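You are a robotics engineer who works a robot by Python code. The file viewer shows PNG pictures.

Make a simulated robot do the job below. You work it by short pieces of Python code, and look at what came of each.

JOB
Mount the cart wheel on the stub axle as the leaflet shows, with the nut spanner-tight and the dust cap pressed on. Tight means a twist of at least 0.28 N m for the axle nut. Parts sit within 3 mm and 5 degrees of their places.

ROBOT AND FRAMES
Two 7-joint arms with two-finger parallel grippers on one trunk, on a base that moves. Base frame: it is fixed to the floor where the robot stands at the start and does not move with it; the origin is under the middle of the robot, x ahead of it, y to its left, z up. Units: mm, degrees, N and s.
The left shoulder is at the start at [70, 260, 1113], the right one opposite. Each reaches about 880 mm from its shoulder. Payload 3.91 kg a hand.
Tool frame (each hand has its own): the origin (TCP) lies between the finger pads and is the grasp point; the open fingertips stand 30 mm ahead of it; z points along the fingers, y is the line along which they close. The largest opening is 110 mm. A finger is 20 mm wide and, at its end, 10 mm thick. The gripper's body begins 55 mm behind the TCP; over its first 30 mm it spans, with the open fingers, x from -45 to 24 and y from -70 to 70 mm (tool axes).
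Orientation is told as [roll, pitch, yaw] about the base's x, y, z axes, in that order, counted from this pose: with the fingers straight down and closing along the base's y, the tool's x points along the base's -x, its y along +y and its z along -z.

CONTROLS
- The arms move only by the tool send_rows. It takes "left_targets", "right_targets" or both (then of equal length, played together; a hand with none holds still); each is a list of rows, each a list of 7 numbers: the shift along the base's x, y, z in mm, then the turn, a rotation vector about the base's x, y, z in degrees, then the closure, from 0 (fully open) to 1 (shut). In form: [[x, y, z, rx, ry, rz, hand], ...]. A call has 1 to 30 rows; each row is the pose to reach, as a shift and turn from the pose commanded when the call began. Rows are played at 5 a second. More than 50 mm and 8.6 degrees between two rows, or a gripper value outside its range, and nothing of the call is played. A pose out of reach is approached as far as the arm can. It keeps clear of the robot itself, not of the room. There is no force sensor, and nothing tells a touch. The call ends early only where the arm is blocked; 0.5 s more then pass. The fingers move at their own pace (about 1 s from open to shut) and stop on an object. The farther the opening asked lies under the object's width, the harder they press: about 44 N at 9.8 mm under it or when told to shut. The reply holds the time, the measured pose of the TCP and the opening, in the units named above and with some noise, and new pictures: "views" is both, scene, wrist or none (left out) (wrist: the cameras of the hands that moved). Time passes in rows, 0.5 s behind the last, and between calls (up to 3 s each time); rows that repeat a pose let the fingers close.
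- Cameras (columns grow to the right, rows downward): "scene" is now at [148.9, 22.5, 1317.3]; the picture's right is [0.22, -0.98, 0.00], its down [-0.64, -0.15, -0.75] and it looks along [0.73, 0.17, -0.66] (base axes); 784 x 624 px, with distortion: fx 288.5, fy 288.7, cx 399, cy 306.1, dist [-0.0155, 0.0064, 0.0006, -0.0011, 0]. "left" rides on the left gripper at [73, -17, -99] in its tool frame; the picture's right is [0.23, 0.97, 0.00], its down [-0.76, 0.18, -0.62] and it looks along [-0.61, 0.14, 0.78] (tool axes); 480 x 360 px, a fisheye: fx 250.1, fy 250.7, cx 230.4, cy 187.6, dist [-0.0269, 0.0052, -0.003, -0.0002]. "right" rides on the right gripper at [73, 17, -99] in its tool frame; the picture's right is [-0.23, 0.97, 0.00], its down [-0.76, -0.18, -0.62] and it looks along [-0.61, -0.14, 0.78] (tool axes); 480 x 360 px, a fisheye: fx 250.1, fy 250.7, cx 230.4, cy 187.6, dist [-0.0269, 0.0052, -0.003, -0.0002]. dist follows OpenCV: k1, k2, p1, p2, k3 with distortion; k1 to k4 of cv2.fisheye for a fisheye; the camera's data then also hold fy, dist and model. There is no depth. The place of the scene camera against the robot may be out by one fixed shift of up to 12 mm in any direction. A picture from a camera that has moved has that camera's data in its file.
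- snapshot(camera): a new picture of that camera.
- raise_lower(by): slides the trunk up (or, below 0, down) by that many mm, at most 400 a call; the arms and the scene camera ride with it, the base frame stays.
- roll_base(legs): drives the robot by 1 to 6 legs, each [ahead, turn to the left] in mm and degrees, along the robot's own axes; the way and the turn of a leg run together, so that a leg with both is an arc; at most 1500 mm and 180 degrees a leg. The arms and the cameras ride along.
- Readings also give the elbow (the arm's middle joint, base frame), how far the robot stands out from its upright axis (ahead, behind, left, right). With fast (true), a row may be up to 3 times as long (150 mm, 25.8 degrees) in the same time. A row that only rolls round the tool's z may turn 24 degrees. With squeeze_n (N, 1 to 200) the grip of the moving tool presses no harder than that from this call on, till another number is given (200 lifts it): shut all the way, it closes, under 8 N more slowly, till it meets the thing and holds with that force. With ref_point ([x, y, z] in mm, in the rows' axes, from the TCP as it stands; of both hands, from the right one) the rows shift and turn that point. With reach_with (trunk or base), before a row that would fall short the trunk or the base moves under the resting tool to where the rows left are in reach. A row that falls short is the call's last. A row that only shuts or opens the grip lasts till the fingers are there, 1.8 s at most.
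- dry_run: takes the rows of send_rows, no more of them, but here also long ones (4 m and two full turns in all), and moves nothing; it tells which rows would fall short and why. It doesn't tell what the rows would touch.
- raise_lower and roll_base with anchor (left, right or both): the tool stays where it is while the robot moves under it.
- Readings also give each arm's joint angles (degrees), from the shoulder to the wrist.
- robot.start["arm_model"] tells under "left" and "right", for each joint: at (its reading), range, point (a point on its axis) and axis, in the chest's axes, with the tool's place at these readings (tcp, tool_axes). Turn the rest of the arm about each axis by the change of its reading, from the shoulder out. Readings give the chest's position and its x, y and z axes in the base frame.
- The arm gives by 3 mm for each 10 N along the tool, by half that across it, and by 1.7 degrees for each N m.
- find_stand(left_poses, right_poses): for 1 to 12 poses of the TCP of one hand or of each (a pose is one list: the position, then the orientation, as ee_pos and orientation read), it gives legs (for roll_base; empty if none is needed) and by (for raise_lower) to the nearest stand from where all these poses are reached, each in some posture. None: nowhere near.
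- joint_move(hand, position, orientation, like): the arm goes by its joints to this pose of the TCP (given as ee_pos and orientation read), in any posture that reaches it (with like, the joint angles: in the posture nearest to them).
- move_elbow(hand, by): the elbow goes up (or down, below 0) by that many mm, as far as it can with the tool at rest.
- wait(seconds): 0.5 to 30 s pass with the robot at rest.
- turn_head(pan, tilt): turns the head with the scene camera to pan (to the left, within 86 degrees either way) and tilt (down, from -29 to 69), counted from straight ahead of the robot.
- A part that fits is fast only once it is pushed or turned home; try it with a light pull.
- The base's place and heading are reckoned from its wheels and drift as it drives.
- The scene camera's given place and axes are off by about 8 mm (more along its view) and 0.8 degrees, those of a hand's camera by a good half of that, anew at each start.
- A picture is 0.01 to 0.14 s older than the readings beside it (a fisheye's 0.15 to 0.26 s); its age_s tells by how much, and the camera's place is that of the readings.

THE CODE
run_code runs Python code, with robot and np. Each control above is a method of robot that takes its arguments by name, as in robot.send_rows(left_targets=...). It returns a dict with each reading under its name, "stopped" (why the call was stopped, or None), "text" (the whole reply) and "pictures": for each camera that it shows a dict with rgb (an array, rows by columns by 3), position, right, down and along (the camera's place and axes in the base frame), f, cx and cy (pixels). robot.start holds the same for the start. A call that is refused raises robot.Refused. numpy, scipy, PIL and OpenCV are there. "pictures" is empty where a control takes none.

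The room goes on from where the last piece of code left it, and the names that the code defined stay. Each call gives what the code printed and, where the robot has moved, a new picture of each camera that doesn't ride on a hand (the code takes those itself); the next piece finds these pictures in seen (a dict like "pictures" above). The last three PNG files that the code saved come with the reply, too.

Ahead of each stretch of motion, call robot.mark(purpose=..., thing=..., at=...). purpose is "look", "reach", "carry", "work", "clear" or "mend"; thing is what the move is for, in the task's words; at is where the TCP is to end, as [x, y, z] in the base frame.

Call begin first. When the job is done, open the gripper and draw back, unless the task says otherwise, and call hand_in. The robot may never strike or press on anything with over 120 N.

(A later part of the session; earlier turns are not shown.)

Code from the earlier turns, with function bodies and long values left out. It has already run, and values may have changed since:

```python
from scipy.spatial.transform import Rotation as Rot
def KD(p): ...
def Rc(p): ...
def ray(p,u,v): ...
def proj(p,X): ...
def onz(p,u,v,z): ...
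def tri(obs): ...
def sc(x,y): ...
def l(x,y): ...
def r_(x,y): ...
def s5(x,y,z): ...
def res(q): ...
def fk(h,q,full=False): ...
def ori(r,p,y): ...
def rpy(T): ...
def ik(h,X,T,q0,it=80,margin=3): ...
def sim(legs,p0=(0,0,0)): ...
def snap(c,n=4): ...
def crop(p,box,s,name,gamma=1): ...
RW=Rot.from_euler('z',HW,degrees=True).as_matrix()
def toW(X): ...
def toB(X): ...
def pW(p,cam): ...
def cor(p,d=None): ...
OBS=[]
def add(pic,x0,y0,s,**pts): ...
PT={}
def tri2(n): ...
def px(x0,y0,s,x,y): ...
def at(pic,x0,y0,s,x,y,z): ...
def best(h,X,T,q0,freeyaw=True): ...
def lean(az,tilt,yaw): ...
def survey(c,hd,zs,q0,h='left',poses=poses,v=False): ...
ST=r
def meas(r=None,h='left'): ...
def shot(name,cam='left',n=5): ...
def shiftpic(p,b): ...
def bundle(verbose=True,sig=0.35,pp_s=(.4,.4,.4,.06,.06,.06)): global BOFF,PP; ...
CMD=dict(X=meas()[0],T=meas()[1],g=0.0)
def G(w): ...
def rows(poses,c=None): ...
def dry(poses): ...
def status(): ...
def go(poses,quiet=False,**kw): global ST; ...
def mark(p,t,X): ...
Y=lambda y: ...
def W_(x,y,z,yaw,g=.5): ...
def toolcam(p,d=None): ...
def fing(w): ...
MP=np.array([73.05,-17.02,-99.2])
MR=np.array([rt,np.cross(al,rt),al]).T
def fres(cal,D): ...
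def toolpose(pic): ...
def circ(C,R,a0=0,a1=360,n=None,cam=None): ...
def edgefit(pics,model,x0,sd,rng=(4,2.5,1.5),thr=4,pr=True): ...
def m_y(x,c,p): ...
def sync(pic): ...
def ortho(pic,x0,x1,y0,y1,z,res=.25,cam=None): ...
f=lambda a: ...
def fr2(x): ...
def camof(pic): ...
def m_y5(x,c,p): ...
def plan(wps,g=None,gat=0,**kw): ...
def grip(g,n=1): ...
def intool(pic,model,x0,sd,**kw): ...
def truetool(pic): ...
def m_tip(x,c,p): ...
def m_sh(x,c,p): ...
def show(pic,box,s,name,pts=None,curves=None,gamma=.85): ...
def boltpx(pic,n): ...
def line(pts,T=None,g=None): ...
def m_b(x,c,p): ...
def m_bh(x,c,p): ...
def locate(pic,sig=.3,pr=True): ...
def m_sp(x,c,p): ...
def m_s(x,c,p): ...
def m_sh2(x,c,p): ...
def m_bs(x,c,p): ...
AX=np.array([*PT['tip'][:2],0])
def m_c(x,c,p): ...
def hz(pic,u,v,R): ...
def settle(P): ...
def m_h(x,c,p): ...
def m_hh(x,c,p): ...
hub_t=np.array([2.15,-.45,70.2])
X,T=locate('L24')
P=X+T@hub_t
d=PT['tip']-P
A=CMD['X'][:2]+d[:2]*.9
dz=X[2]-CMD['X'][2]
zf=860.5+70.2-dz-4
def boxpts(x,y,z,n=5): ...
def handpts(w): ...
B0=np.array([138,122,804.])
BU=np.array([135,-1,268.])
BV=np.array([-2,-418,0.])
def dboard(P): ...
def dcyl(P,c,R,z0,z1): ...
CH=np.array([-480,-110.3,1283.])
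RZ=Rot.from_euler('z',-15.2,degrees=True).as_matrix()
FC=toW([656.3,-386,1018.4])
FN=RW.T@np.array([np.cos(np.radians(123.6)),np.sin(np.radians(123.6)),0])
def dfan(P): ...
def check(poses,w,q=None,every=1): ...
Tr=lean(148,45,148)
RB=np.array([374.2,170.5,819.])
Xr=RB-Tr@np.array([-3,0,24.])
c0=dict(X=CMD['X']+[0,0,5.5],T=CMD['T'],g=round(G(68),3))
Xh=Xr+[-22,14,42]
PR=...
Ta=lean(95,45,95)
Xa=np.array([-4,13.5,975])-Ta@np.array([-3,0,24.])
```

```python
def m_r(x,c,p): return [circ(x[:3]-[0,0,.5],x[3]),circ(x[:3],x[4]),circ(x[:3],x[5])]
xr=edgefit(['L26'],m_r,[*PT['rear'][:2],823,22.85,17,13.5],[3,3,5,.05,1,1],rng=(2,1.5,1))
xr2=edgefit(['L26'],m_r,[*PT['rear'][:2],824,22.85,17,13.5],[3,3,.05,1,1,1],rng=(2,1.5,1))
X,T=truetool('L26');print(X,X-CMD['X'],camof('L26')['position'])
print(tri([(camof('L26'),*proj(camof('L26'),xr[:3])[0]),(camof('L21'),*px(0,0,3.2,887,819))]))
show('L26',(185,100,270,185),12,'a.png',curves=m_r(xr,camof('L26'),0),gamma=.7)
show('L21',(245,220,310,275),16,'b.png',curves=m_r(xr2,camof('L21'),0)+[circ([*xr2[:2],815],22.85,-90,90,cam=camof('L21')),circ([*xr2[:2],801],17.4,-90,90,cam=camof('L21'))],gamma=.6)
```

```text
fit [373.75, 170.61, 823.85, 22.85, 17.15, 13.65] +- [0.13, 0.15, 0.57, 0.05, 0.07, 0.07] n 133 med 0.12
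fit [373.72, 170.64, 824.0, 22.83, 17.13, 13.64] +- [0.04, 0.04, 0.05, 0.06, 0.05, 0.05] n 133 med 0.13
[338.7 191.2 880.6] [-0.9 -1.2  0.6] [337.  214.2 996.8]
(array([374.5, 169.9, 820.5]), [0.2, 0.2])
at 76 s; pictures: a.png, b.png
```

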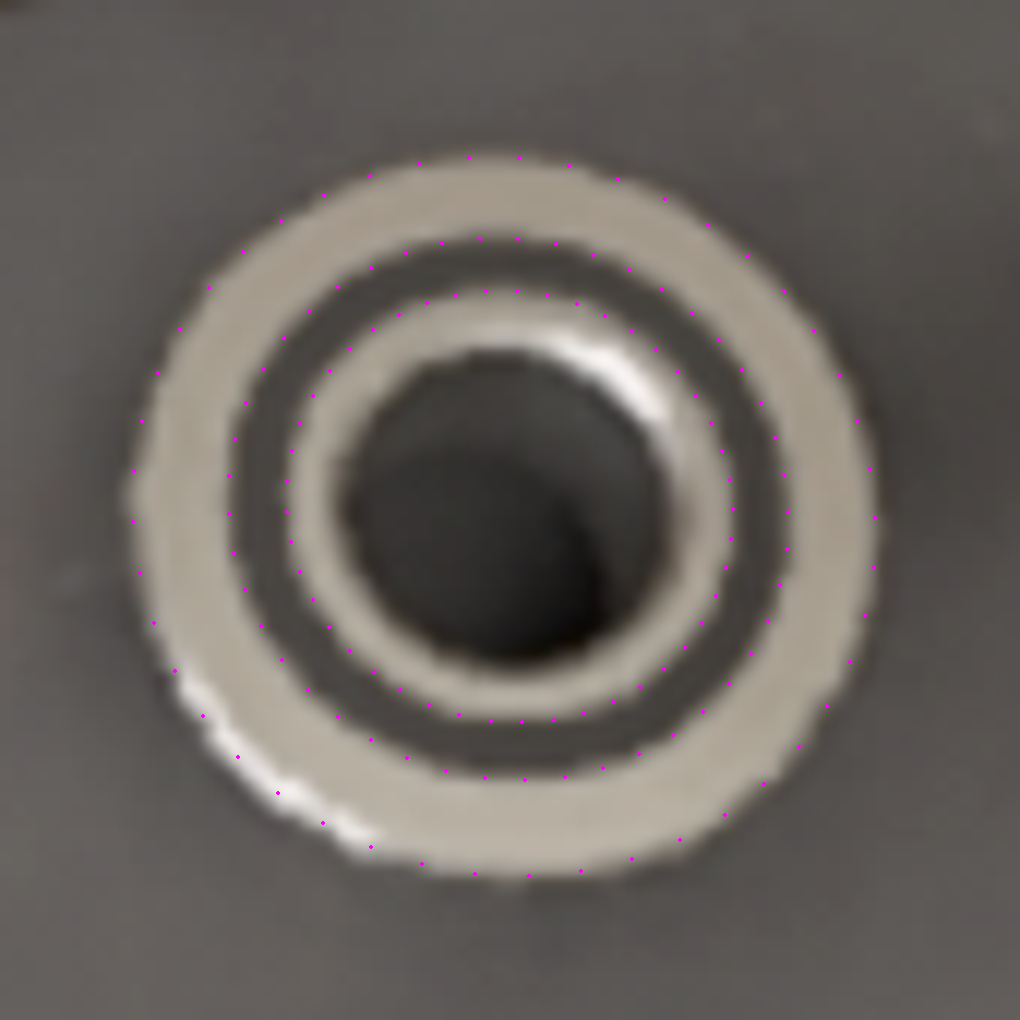

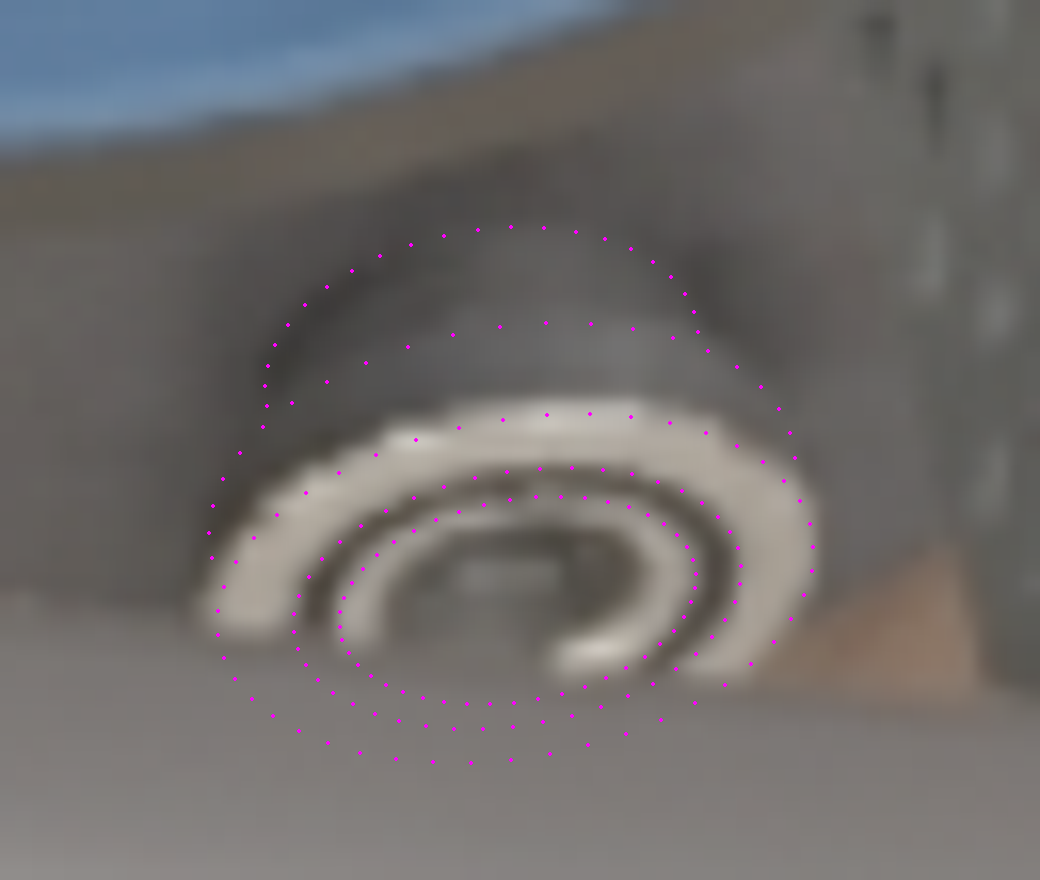

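```python
Xr=np.array([373.7,170.6,819.2])-Tr@np.array([-2,0,24.])-(X-CMD['X']);print(Xr)
go(settle(plan([Xr],v=18,acc=6)))
shot('L27');sync('L27')
hr=intool('L27',m_r,[*(Tr@np.array([-2,0,24.])+[0,0,4.6]),22.85,17.14,13.64],[3,3,5,.05,.05,.05],rng=(4,2,1.5))
print('flange mid in tool',Tr.T@(hr[:3]-[0,0,4.6]))
show('_L27',(140,80,340,230),7,'a.png',curves=m_r(hr,camof('_L27'),0))
```

```text
[361.4 180.  837. ]
t 77.2 stop None X [361.3 178.6 837.2] rpy [ -0.3  44.8 147.7] | err [-0.05, -1.4, 0.17] [0.29, 0.06, -0.14] w 67.5 q [66.2, 36.4, -114.2, 30.1, -3.4, 22.5, -83.2] el [ -14.8  241.6 1146.6] chest [-479.1 -110.7 1285.3]
tool-cmd [-0.0, -1.89, 0.74] [0.27, 0.15, -0.28]
fit [13.49, -7.09, -12.74, 22.81, 17.21, 13.64] +- [0.05, 0.1, 0.37, 0.06, 0.06, 0.04] n 135 med 0.13
flange mid in tool [-1.5 -1.1 23. ]
at 77 s; pictures: scene, a.png
```

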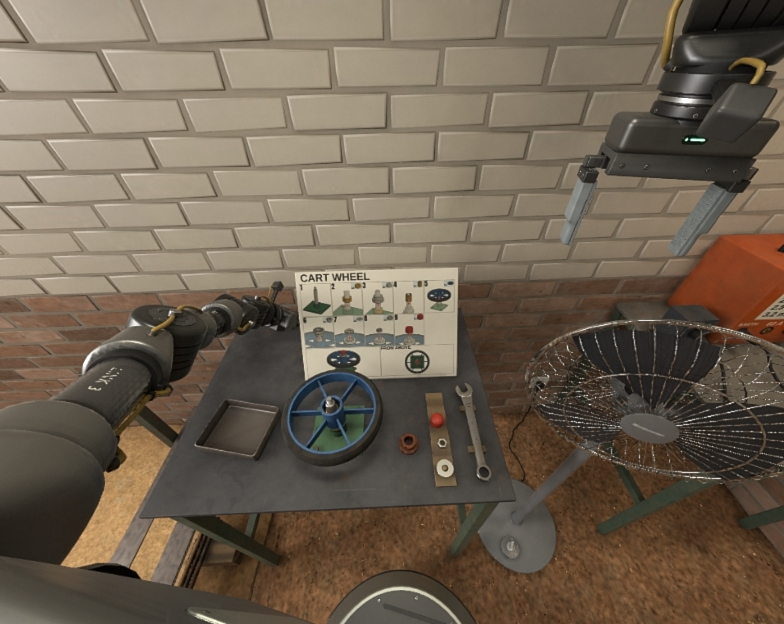

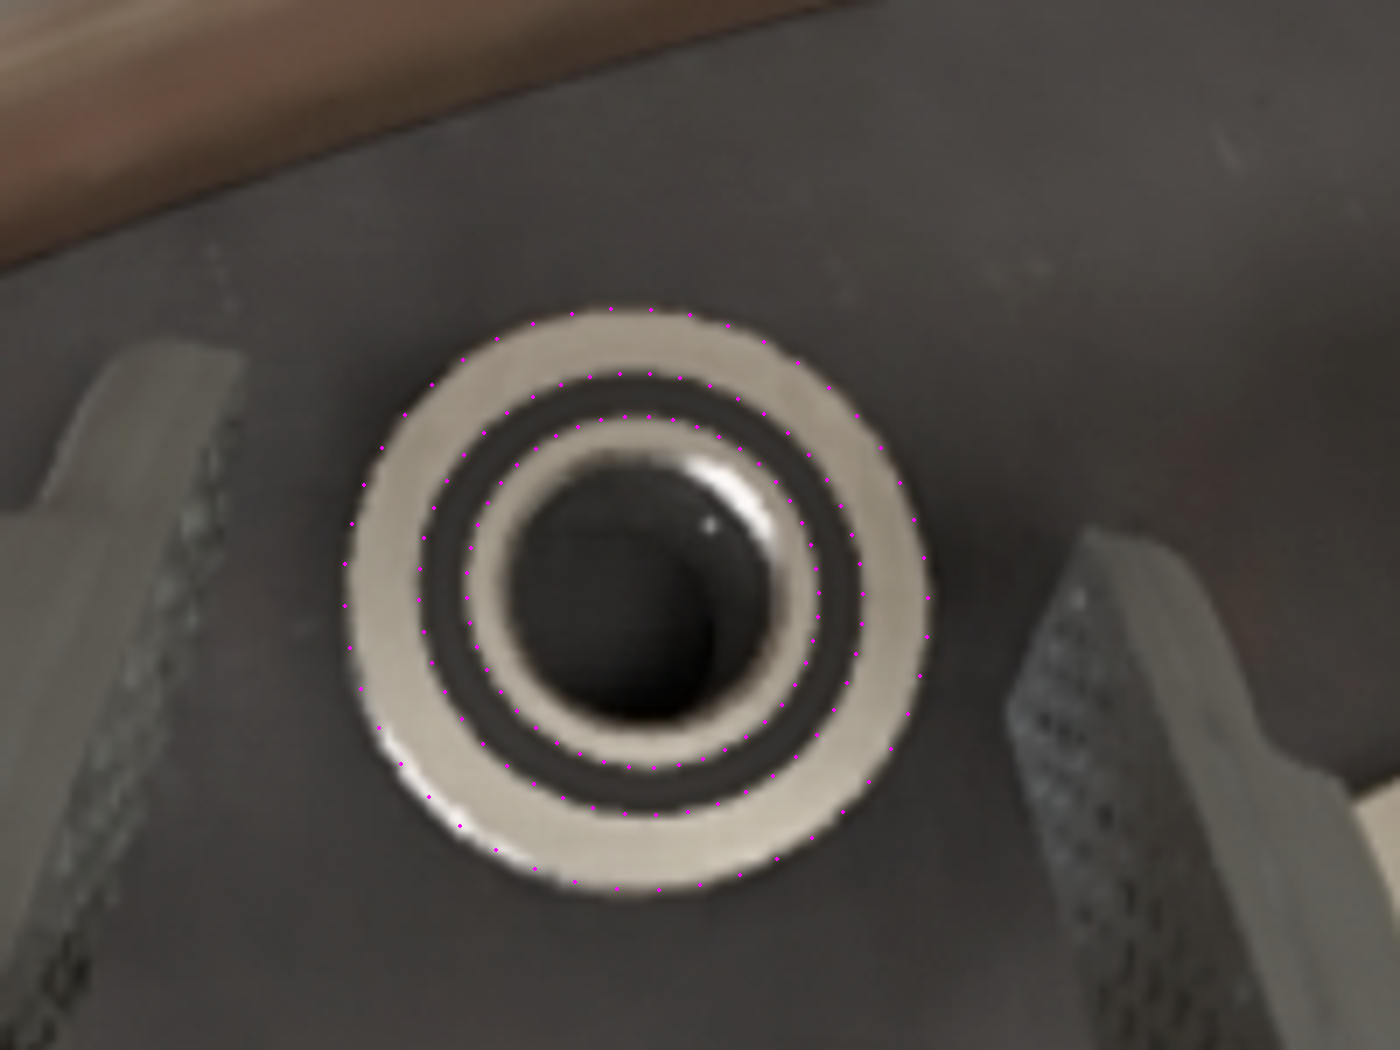

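```python
Xg=CMD['X']+Tr@np.array([0,-.8,0])
go(line([Xg])+line([Xg],g=1))
shot('L28');sync('L28')
def m_r2(x,c,p):
    n=Rot.from_rotvec(np.radians([x[3],x[4],0])).as_matrix()
    return [circ([0,0,0],r)@n.T+x[:3] for r in(17.17,13.64)]+[circ([0,0,-.5],22.83,a,a+100,cam=dict(position=-CMD['T'][:,0]))@n.T+x[:3] for a in(-50,130)]
hr=intool('L28',m_r2,[*hr[:3],0,0],[3,3,3,3,3],rng=(4,2,1.5))
rb_t=Tr.T@hr[:3];print('top centre in tool',rb_t)
show('_L28',(140,80,340,230),6,'a.png',curves=m_r2(hr,camof('_L28'),0))
Ta=lean(95,45,95)
def tcp(top,T): return np.array(top,float)-T@rb_t
PC=plan([(Xg+[-8,6,40],Tr),([270,235,935],Tr),([120,215,990],lean(130,45,130)),(tcp([5,60,988],lean(100,45,100)),lean(100,45,100)),(tcp([-3.8,13.8,984],Ta),Ta),(tcp([-3.8,13.8,958],Ta),Ta)],v=40,acc=10,rnd=6)
check(PC,46,every=2);dry(PC)
print(np.array([X+T@rb_t for X,T,g in PC[-7:]]))
```

```text
t 78.8 stop None X [360.8 180.1 837.5] rpy [ -0.4  44.6 147.7] | err [-0.99, -0.56, 0.47] [0.45, 0.19, -0.07] w 45.4 q [66.2, 36.2, -114.3, 29.5, -3.6, 22.9, -83.2] el [ -14.4  241.2 1139.1] chest [-478.8 -110.8 1285.3]
tool-cmd [1.61, -0.97, 2.3] [0.38, 0.15, -0.04]
fit [12.56, -7.5, -12.74, -0.71, 0.77] +- [0.05, 0.07, 0.29, 0.74, 0.8] n 114 med 0.13
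top centre in tool [ 1.3 -0.3 19.3]
0 [360.  182.1 846.2] board 58 arm 75 wall 41 wheel 173 axle 255 table 16 fan 590 e0 [  68.   39. -114.   34.   -4.   21.  -83.]
2 [341.8 193.6 885.3] board 43 arm 86 wall 59 wheel 168 axle 248 table 56 fan 628 e0 [  75.   48. -116.   52.   -7.   13.  -85.]
4 [285.5 226.1 924.3] board 57 arm 137 wall 115 wheel 159 axle 235 table 94 fan 628 e0 [  82.   61. -118.   73.  -10.    5.  -87.]
6 [218.6 228.1 953.9] board 63 arm 184 wall 181 wheel 141 axle 214 table 124 fan 610 e0 [  88.   72. -120.   90.  -14.    3.  -94.]
8 [148.  218.7 979.7] board 86 arm 230 wall 250 wheel 120 axle 190 table 150 fan 587 e0 [  94.   81. -120.  104.  -20.    4. -101.]
10 [ 90.4 179.6 992.7] board 97 arm 247 wall 305 wheel 72 axle 128 table 163 fan 539 e0 [  96.   85. -120.  114.  -25.    4. -107.]
12 [ 41.8 121.6 997.1] board 127 arm 244 wall 342 wheel 58 axle 61 table 167 fan 474 e0 [  96.   82. -120.  122.  -26.    4. -111.]
14 [ -0.1  60.3 999.5] board 163 arm 240 wall 373 wheel 61 axle 27 table 170 fan 412 e0 [  95.   75. -120.  128.  -26.    2. -112.]
16 [ -5.4  28.3 980.2] board 153 arm 223 wall 375 wheel 41 axle 5 table 150 fan 382 e0 [  91.   69. -121.  126.  -23.   -1. -113.]
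17 [ -5.4  28.3 970.7] board 149 arm 219 wall 375 wheel 32 axle 0 table 141 fan 383 e0 [  90.   69. -121.  125.  -21.   -1. -114.]
every row is in reach
[[ 72.8 137.6 982.2]
 [ 47.1 108.  984.4]
 [ 21.3  78.5 986.6]
 [  2.3  45.9 986.8]
 [ -3.   17.9 984.2]
 [ -3.8  13.8 967.5]
 [ -3.8  13.8 958. ]]
at 79 s; pictures: scene, a.png
```

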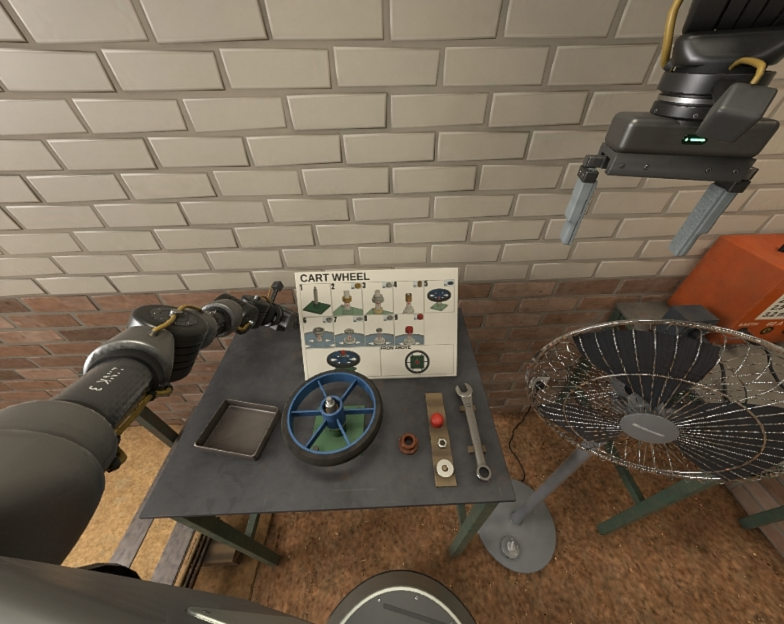

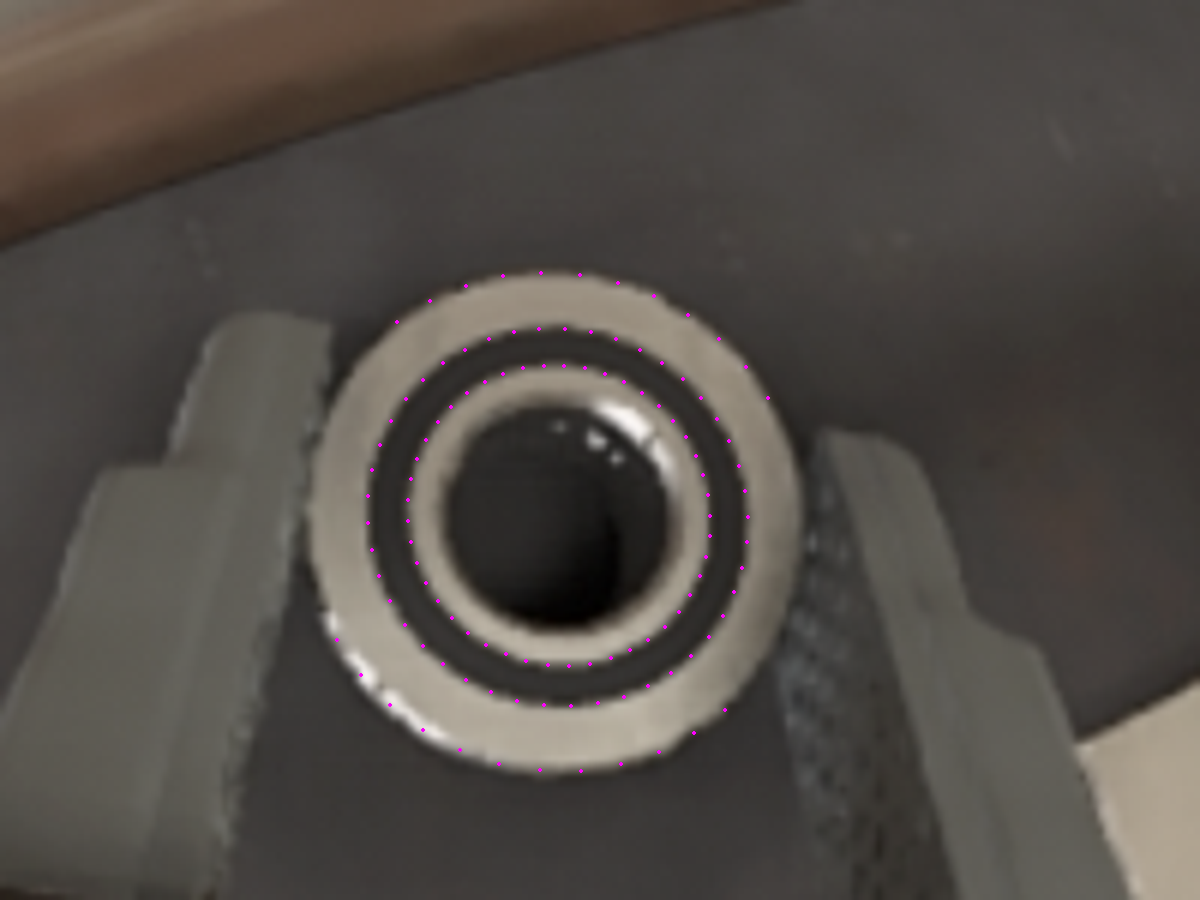

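```python
PC=plan([(Xg+[-8,6,40],Tr),([270,235,935],Tr),([120,215,990],lean(130,45,130)),(tcp([5,60,986],lean(100,45,100)),lean(100,45,100)),(tcp([-3.8,13.8,976],Ta),Ta)],v=40,acc=10,rnd=10)
mark('carry','second bearing into the wheel hub, flange up',tcp([-3.8,13.8,935],Ta))
go(settle(PC))
shot('L29');sync('L29')
hr2=intool('L29',m_r2,[*(Ta@rb_t),0,0],[3,3,3,3,3],rng=(3,2,1.5));print(Ta.T@hr2[:3])
show('L29',(100,40,380,280),5,'a.png',PT)
```

```text
t 82.8 stop None X [ -6.9  26.6 988.7] rpy [ 0.2 45.  95. ] | err [-1.55, -1.78, -0.04] [-0.01, 0.14, -0.19] w 45.4 q [92.8, 69.5, -120.5, 127.6, -23.8, -0.7, -111.8] el [ -99.6  413.3 1277.8] chest [-479.8 -110.1 1284.1]
tool-cmd [-1.92, -0.95, 2.02] [0.15, 0.02, -0.18]
fit [1.55, -14.59, -12.9, 0.28, 0.47] +- [0.06, 0.07, 0.32, 0.8, 0.8] n 114 med 0.24
[ 1.3 -0.3 19.5]
at 83 s; pictures: scene, a.png
```

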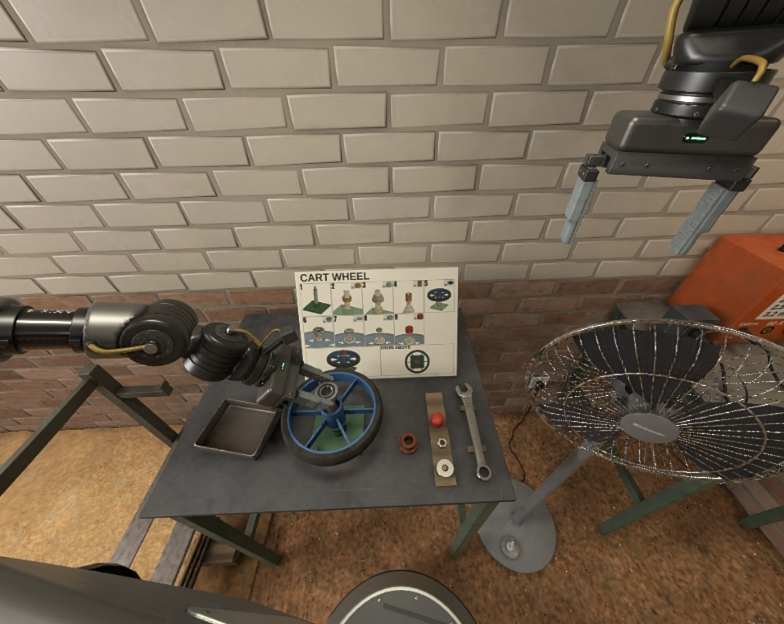

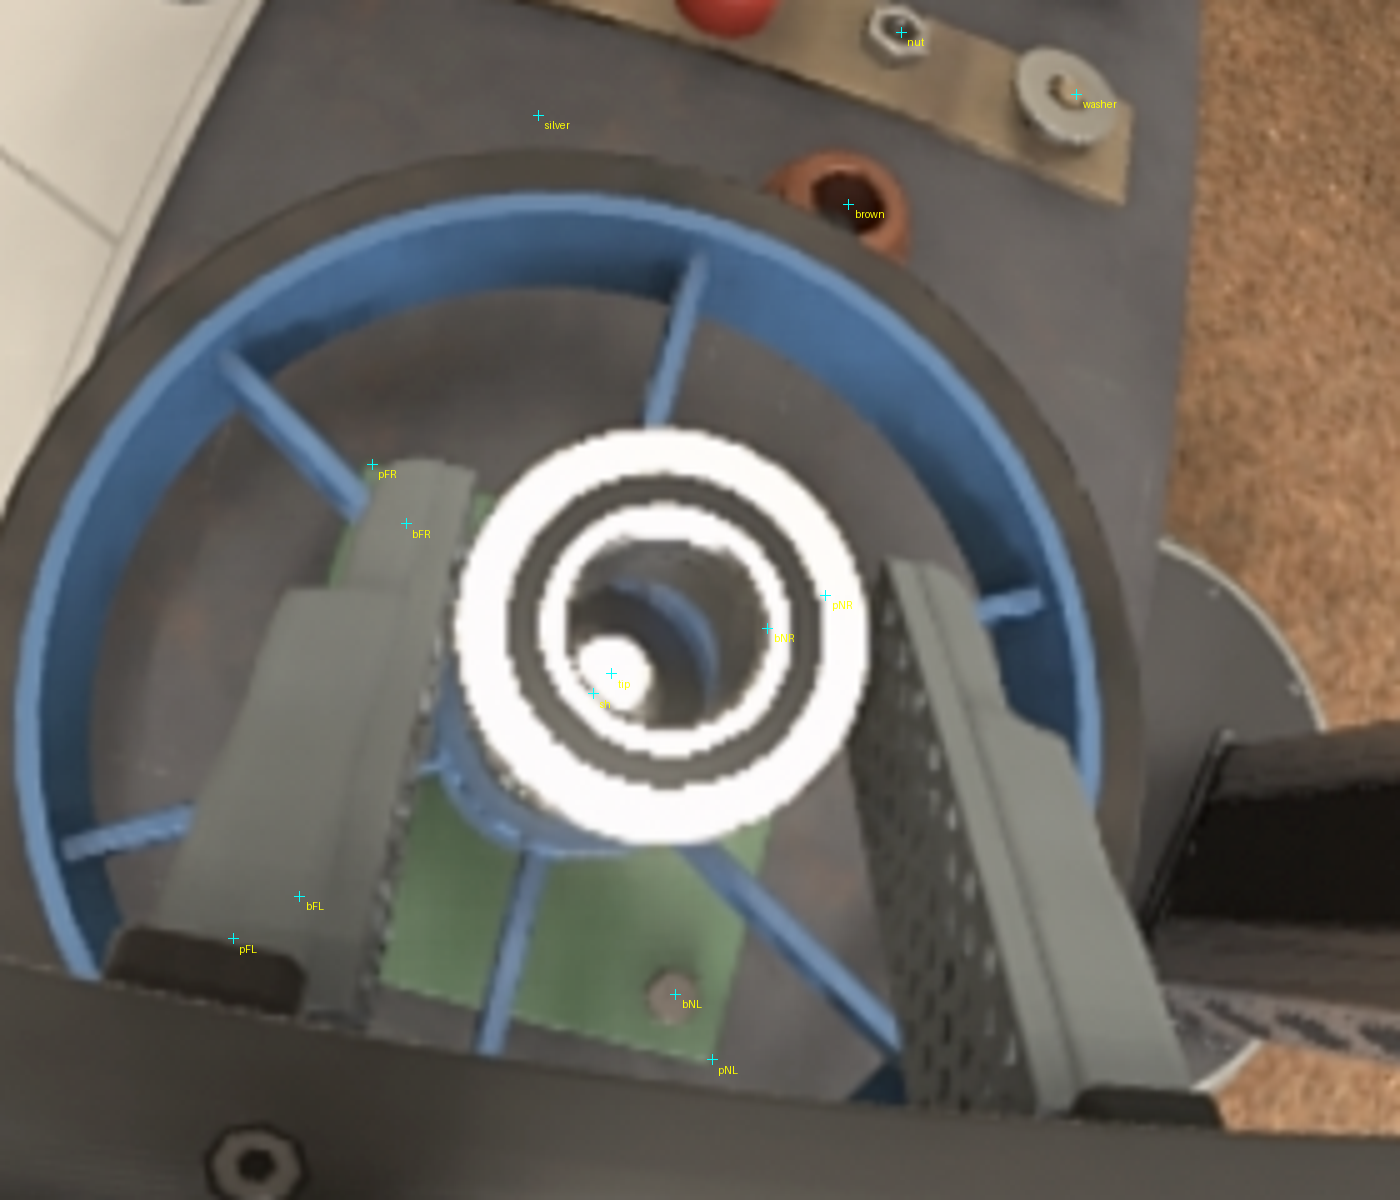

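```python
add('L29',100,40,5,tip=(612,674),bNL=(671,997),pNL=(708,1062),nut=(896,30),brown=(845,203))
X,T=locate('L29');P=X+T@rb_t;d=PT['tip']-P;print(P,d)
assert np.hypot(*d[:2])<4
A=CMD['X'][:2]+d[:2];dz=P[2]-CMD['X'][2]
go(settle(line([[*A,z-dz] for z in [973,967,960,955,953.5]])))
shot('L30');sync('L30')
show('L30',(100,40,380,280),5,'a.png',PT)
```

```text
L29 res [-0.4, 0.1, 0.3, -0.2, 0.2, -0.1, 0.3, 0.2, -0.0, 0.0] tool [-7.36, 27.12, 989.52] [0.46, 44.93, 95.08] -cmd [-1.99, -1.22, 0.79]
[ -5.9  12.6 976.8] [  1.8   0.9 -31. ]
t 84.3 stop None X [ -5.5  29.1 965.5] rpy [-0.  44.8 95.1] | err [-1.93, -0.14, 0.03] [0.2, 0.02, 0.05] w 45.4 q [90.5, 67.9, -123.4, 124.8, -19.7, -0.8, -114.8] el [ -94.3  408.2 1270.1] chest [-479.6 -110.3 1284.3]
tool-cmd [-1.31, -1.97, 0.11] [0.13, 0.08, -0.06]
at 84 s; pictures: scene, a.png
```

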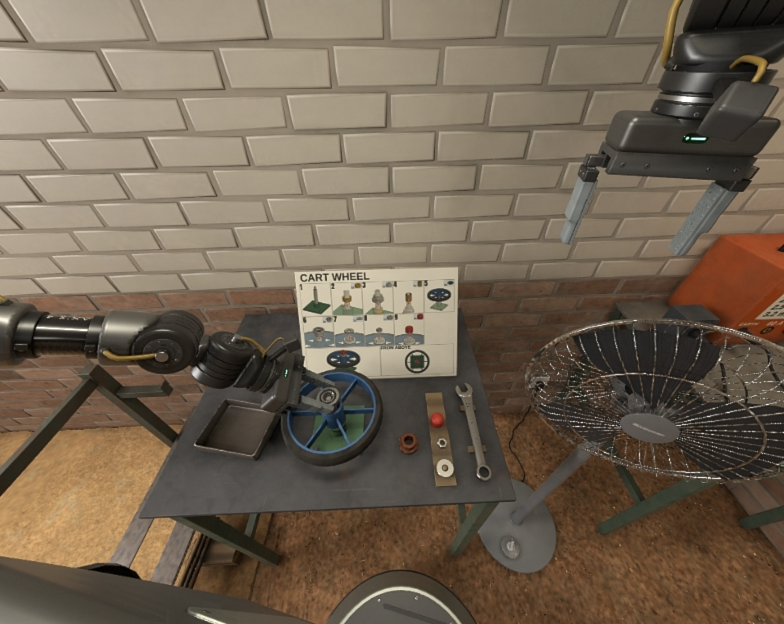

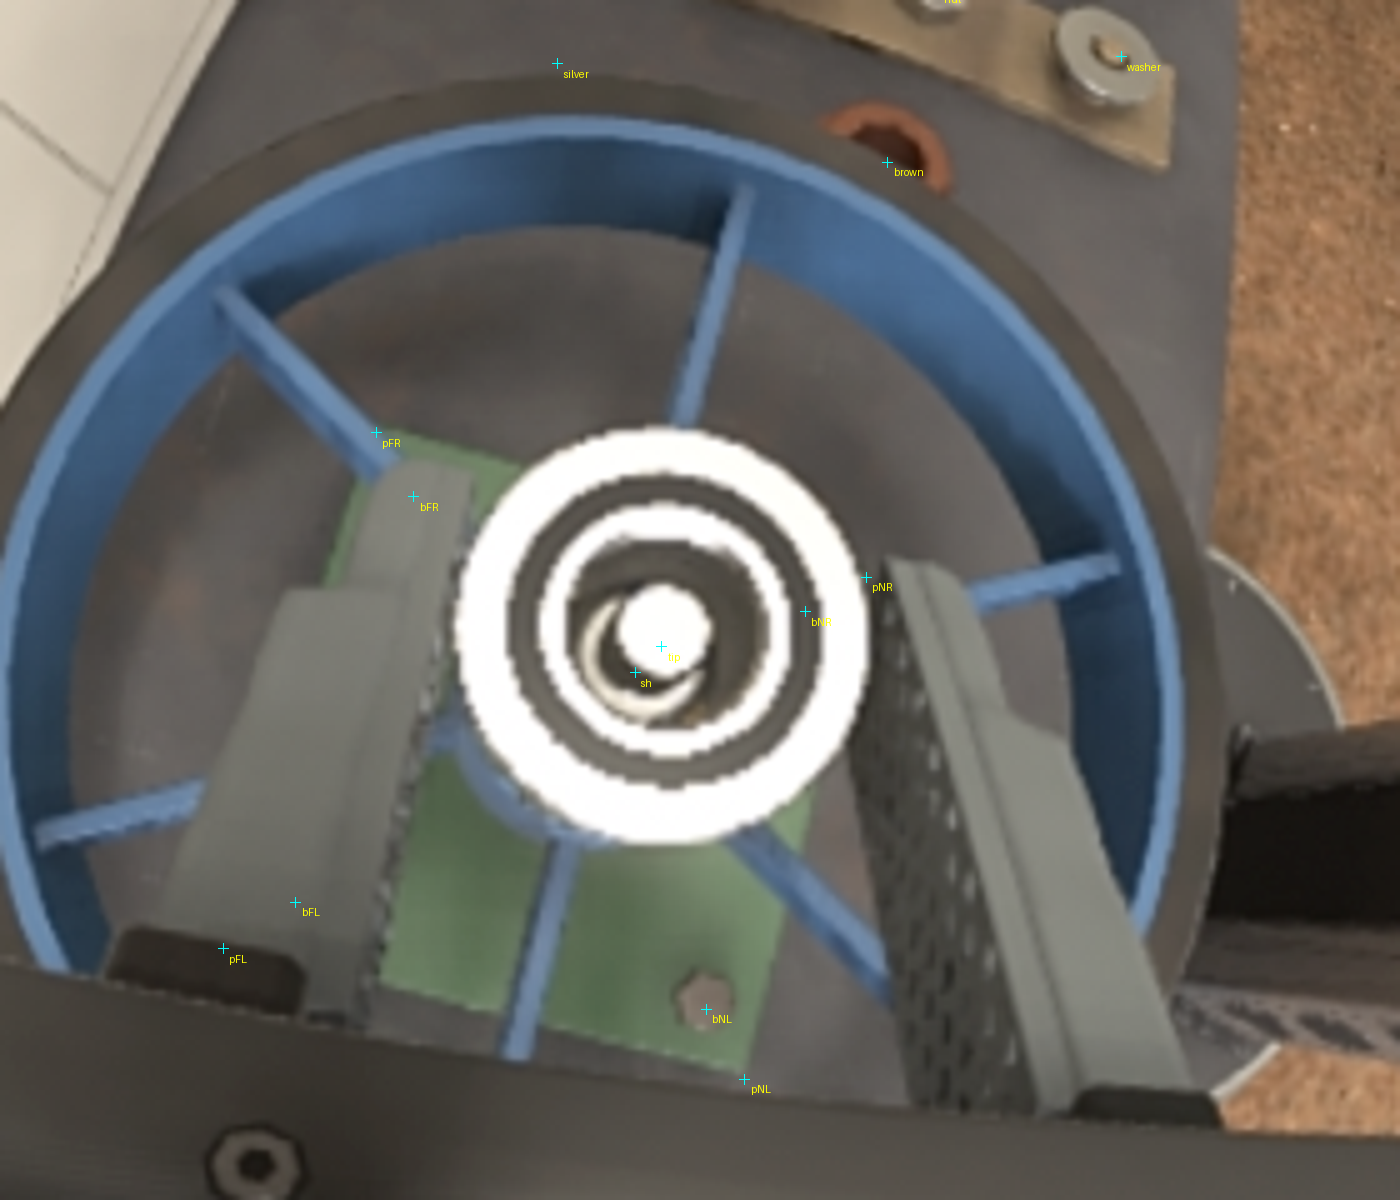

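```python
add('L30',100,40,5,tip=(664,631),bNL=(703,1001),pNL=(742,1073),pFR=(375,424))
X,T=locate('L30');P=X+T@rb_t;d=PT['tip']-P;print(P,d)
assert np.hypot(*d[:2])<3
A=CMD['X'][:2]+d[:2]*.85;dz=P[2]-CMD['X'][2]
low=(T@np.array([-10,0,30])-T@rb_t)[2];print('finger low corner below top',low)
zf=920+1.5-low;print(zf)
go(settle(line([[*A,z-dz] for z in [952,949,946,943,940,zf]])))
shot('L31');sync('L31')
hr3=intool('L31',m_r2,hr2,[3,3,3,3,3],rng=(3,2,1.5));print(Ta.T@hr3[:3])
show('L31',(100,40,380,280),5,'a.png',PT)
```

```text
L30 res [-0.2, 0.0, 0.3, 0.1, 0.2, -0.2, 0.0, 0.0] tool [-5.22, 28.9, 965.11] [0.38, 44.85, 95.28] -cmd [-1.67, -0.34, -0.36]
[ -3.7  14.4 952.3] [-0.4 -0.9 -6.5]
finger low corner below top -15.544869576944558
937.0448695769445
t 86.0 stop None X [ -4.7  27.7 948.6] rpy [ 0.4 44.8 95.1] | err [-0.8, -0.77, -1.58] [0.17, 0.3, -0.23] w 45.4 q [87.8, 66.9, -123.6, 123.3, -17.6, -1.1, -116.5] el [ -91.7  401.4 1259.3] chest [-479.7 -110.3 1284.2]
tool-cmd [-0.93, -1.06, -1.05] [0.07, 0.2, -0.14]
fit [1.55, -14.62, -12.96, 0.33, 0.74] +- [0.06, 0.07, 0.32, 0.78, 0.78] n 114 med 0.25
[ 1.2 -0.3 19.6]
at 86 s; pictures: scene, a.png
```

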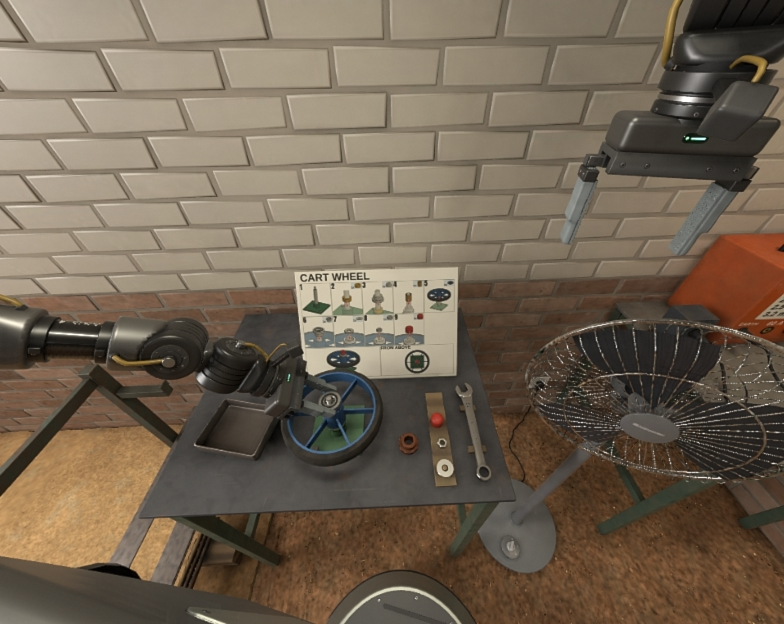

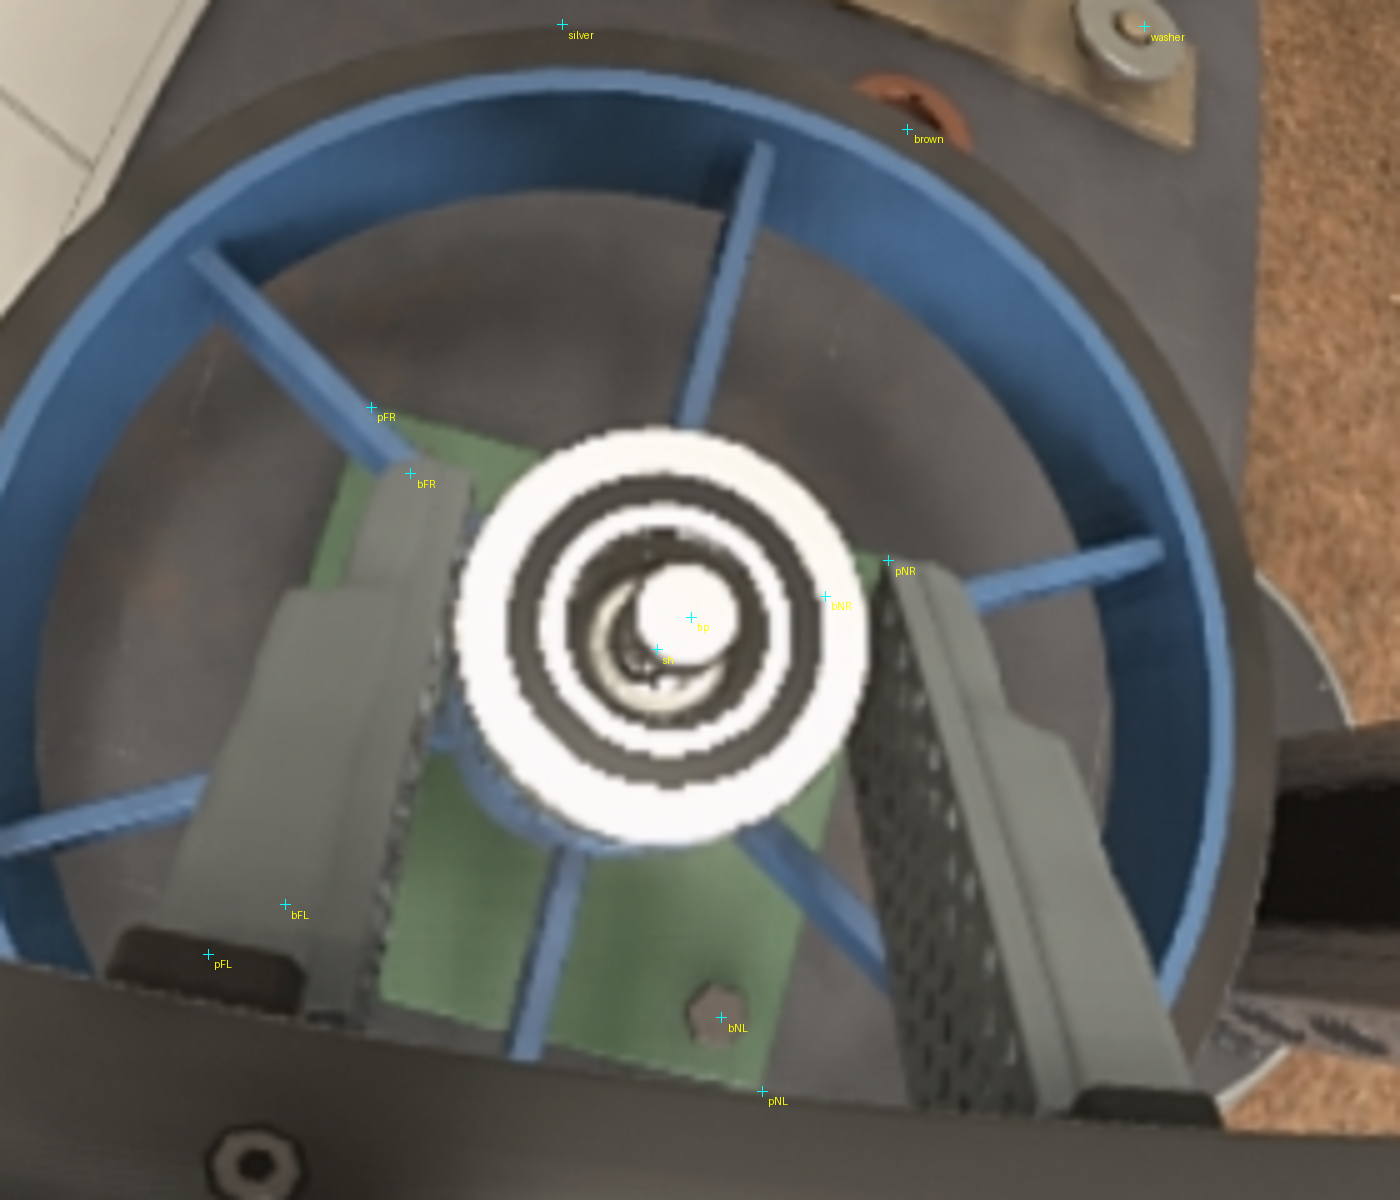

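```python
mark('clear','second bearing',CMD['X'])
go(grip(G(62),2))
shot('L32')
hr4=intool('L32',m_r2,hr3-[0,0,6,0,0],[3,3,5,3,3],rng=(4,2,1.5));print('sank',hr3[:3]-hr4[:3])
add('L31',100,40,5,tip=(688,613),bNL=(717,1014),pNL=(758,1088),pFR=(370,404));X,T=locate('L31');print('top now',X+hr4[:3])
show('_L32',(150,90,320,240),7,'a.png',curves=m_r2(hr4,camof('_L32'),0))
for pic,(x,y) in dict(L29=(1066,95),L30=(1107,55)).items(): add(pic,100,40,5,washer=(x,y))
print(tri([(camof(p),u,v) for p,n,u,v in OBS if n=='washer']))
```

```text
t 87.0 stop None X [ -5.1  27.2 950.9] rpy [-0.4 44.9 94.5] | err [-1.24, -1.27, 0.72] [0.12, -0.27, -0.27] w 62.0 q [87.8, 67.1, -123.6, 123.5, -17.5, -1.6, -116.9] el [ -89.9  404.8 1261. ] chest [-479.7 -110.3 1284.3]
fit [0.96, -14.61, -20.72, 0.24, 0.37] +- [0.07, 0.07, 0.36, 0.84, 0.92] n 114 med 0.24
sank [ 0.6 -0.   7.8]
L31 res [-0.1, -0.0, 0.2, 0.0, 0.1, 0.0, -0.1, 0.1] tool [-5.22, 27.86, 949.68] [0.46, 44.86, 95.27] -cmd [-1.33, -0.6, -0.5]
top now [ -4.3  13.3 929. ]
(array([-105.5, -225. ,  819.7]), [0.4, 0.3, 0.8, 0.9])
at 87 s; pictures: scene, a.png
```

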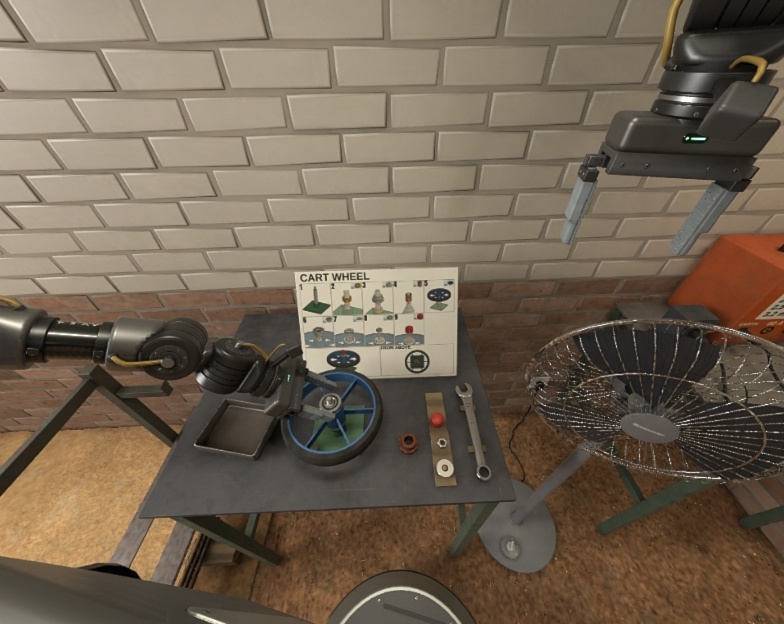

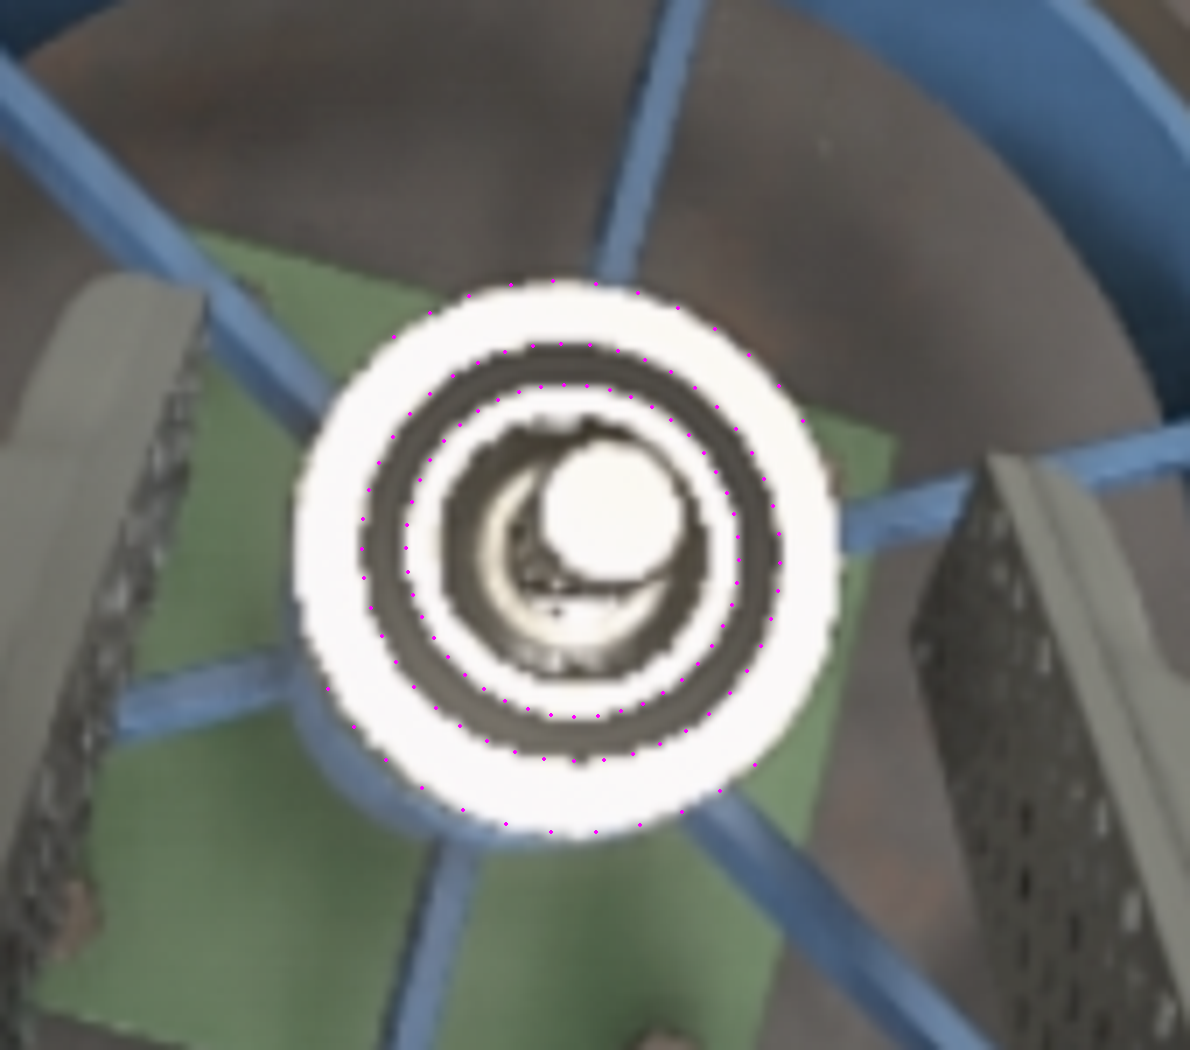

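```python
P=plan([(CMD['X']+[0,5,45],Ta),([-45,-80,1000],lean(110,20,-220)),([-100,-215,930],Y(-180)),([-105,-225,875],Y(-180))],v=45,w=8.3,acc=13,rnd=12)
check(P,62,every=2);dry(P)
mark('reach','washer (step 7)',[-105,-225,844])
go(settle(P))
shot('L33');sync('L33')
show('L33',(0,0,480,360),3.2,'a.png',PT)
```

```text
0 [ -3.9  29.9 963.1] board 144 arm 214 wall 374 wheel 24 axle 5 table 133 fan 385 e0 [  90.   68. -123.  124.  -19.   -1. -115.]
2 [ -9.6  17.8 995.8] board 165 arm 239 wall 380 wheel 54 axle 19 table 163 fan 367 e0 [  96.   67. -121.  130.  -26.   -6. -101.]
4 [-23.2 -19.9 997.4] board 178 arm 266 wall 389 wheel 51 axle 17 table 160 fan 323 e0 [  99.   55. -121.  136.  -35.  -20.  -71.]
6 [-36.9 -57.6 999. ] board 191 arm 285 wall 385 wheel 50 axle 30 table 159 fan 281 e0 [ 104.   38. -122.  137.  -44.  -23.  -36.]
8 [ -53.3 -100.4  989.4] board 206 arm 296 wall 388 wheel 41 axle 59 table 150 fan 230 e0 [ 106.   22. -123.  133.  -50.  -20.   -6.]
10 [ -73.8 -150.7  963.4] board 215 arm 300 wall 403 wheel 38 axle 102 table 126 fan 165 e0 [ 103.    7. -122.  124.  -54.  -14.   18.]
12 [ -94.3 -200.9  937.3] board 212 arm 297 wall 415 wheel 80 axle 141 table 104 fan 106 e0 [ 100.   -4. -121.  112.  -57.   -4.   33.]
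14 [-103.8 -222.7  887.7] board 195 arm 279 wall 422 wheel 83 axle 152 table 56 fan 84 e0 [  93.   -9. -123.  103.  -56.   -4.   34.]
15 [-105. -225.  875.] board 190 arm 275 wall 423 wheel 81 axle 153 table 44 fan 83 e0 [  92.   -9. -124.  101.  -56.   -5.   34.]
every row is in reach
t 91.1 stop None X [-106.9 -223.9  875.5] rpy [  0.    0.1 179.7] | err [-1.9, 1.13, 0.5] [-0.0, -0.1, -0.35] w 62.0 q [90.1, -8.1, -121.6, 101.3, -58.8, -5.8, 32.6] el [  -5.9  -53.1 1267.3] chest [-480.3 -111.  1281.7]
tool-cmd [-0.51, 0.49, 2.58] [-0.09, 0.2, -0.28]
at 91 s; pictures: scene, a.png
```

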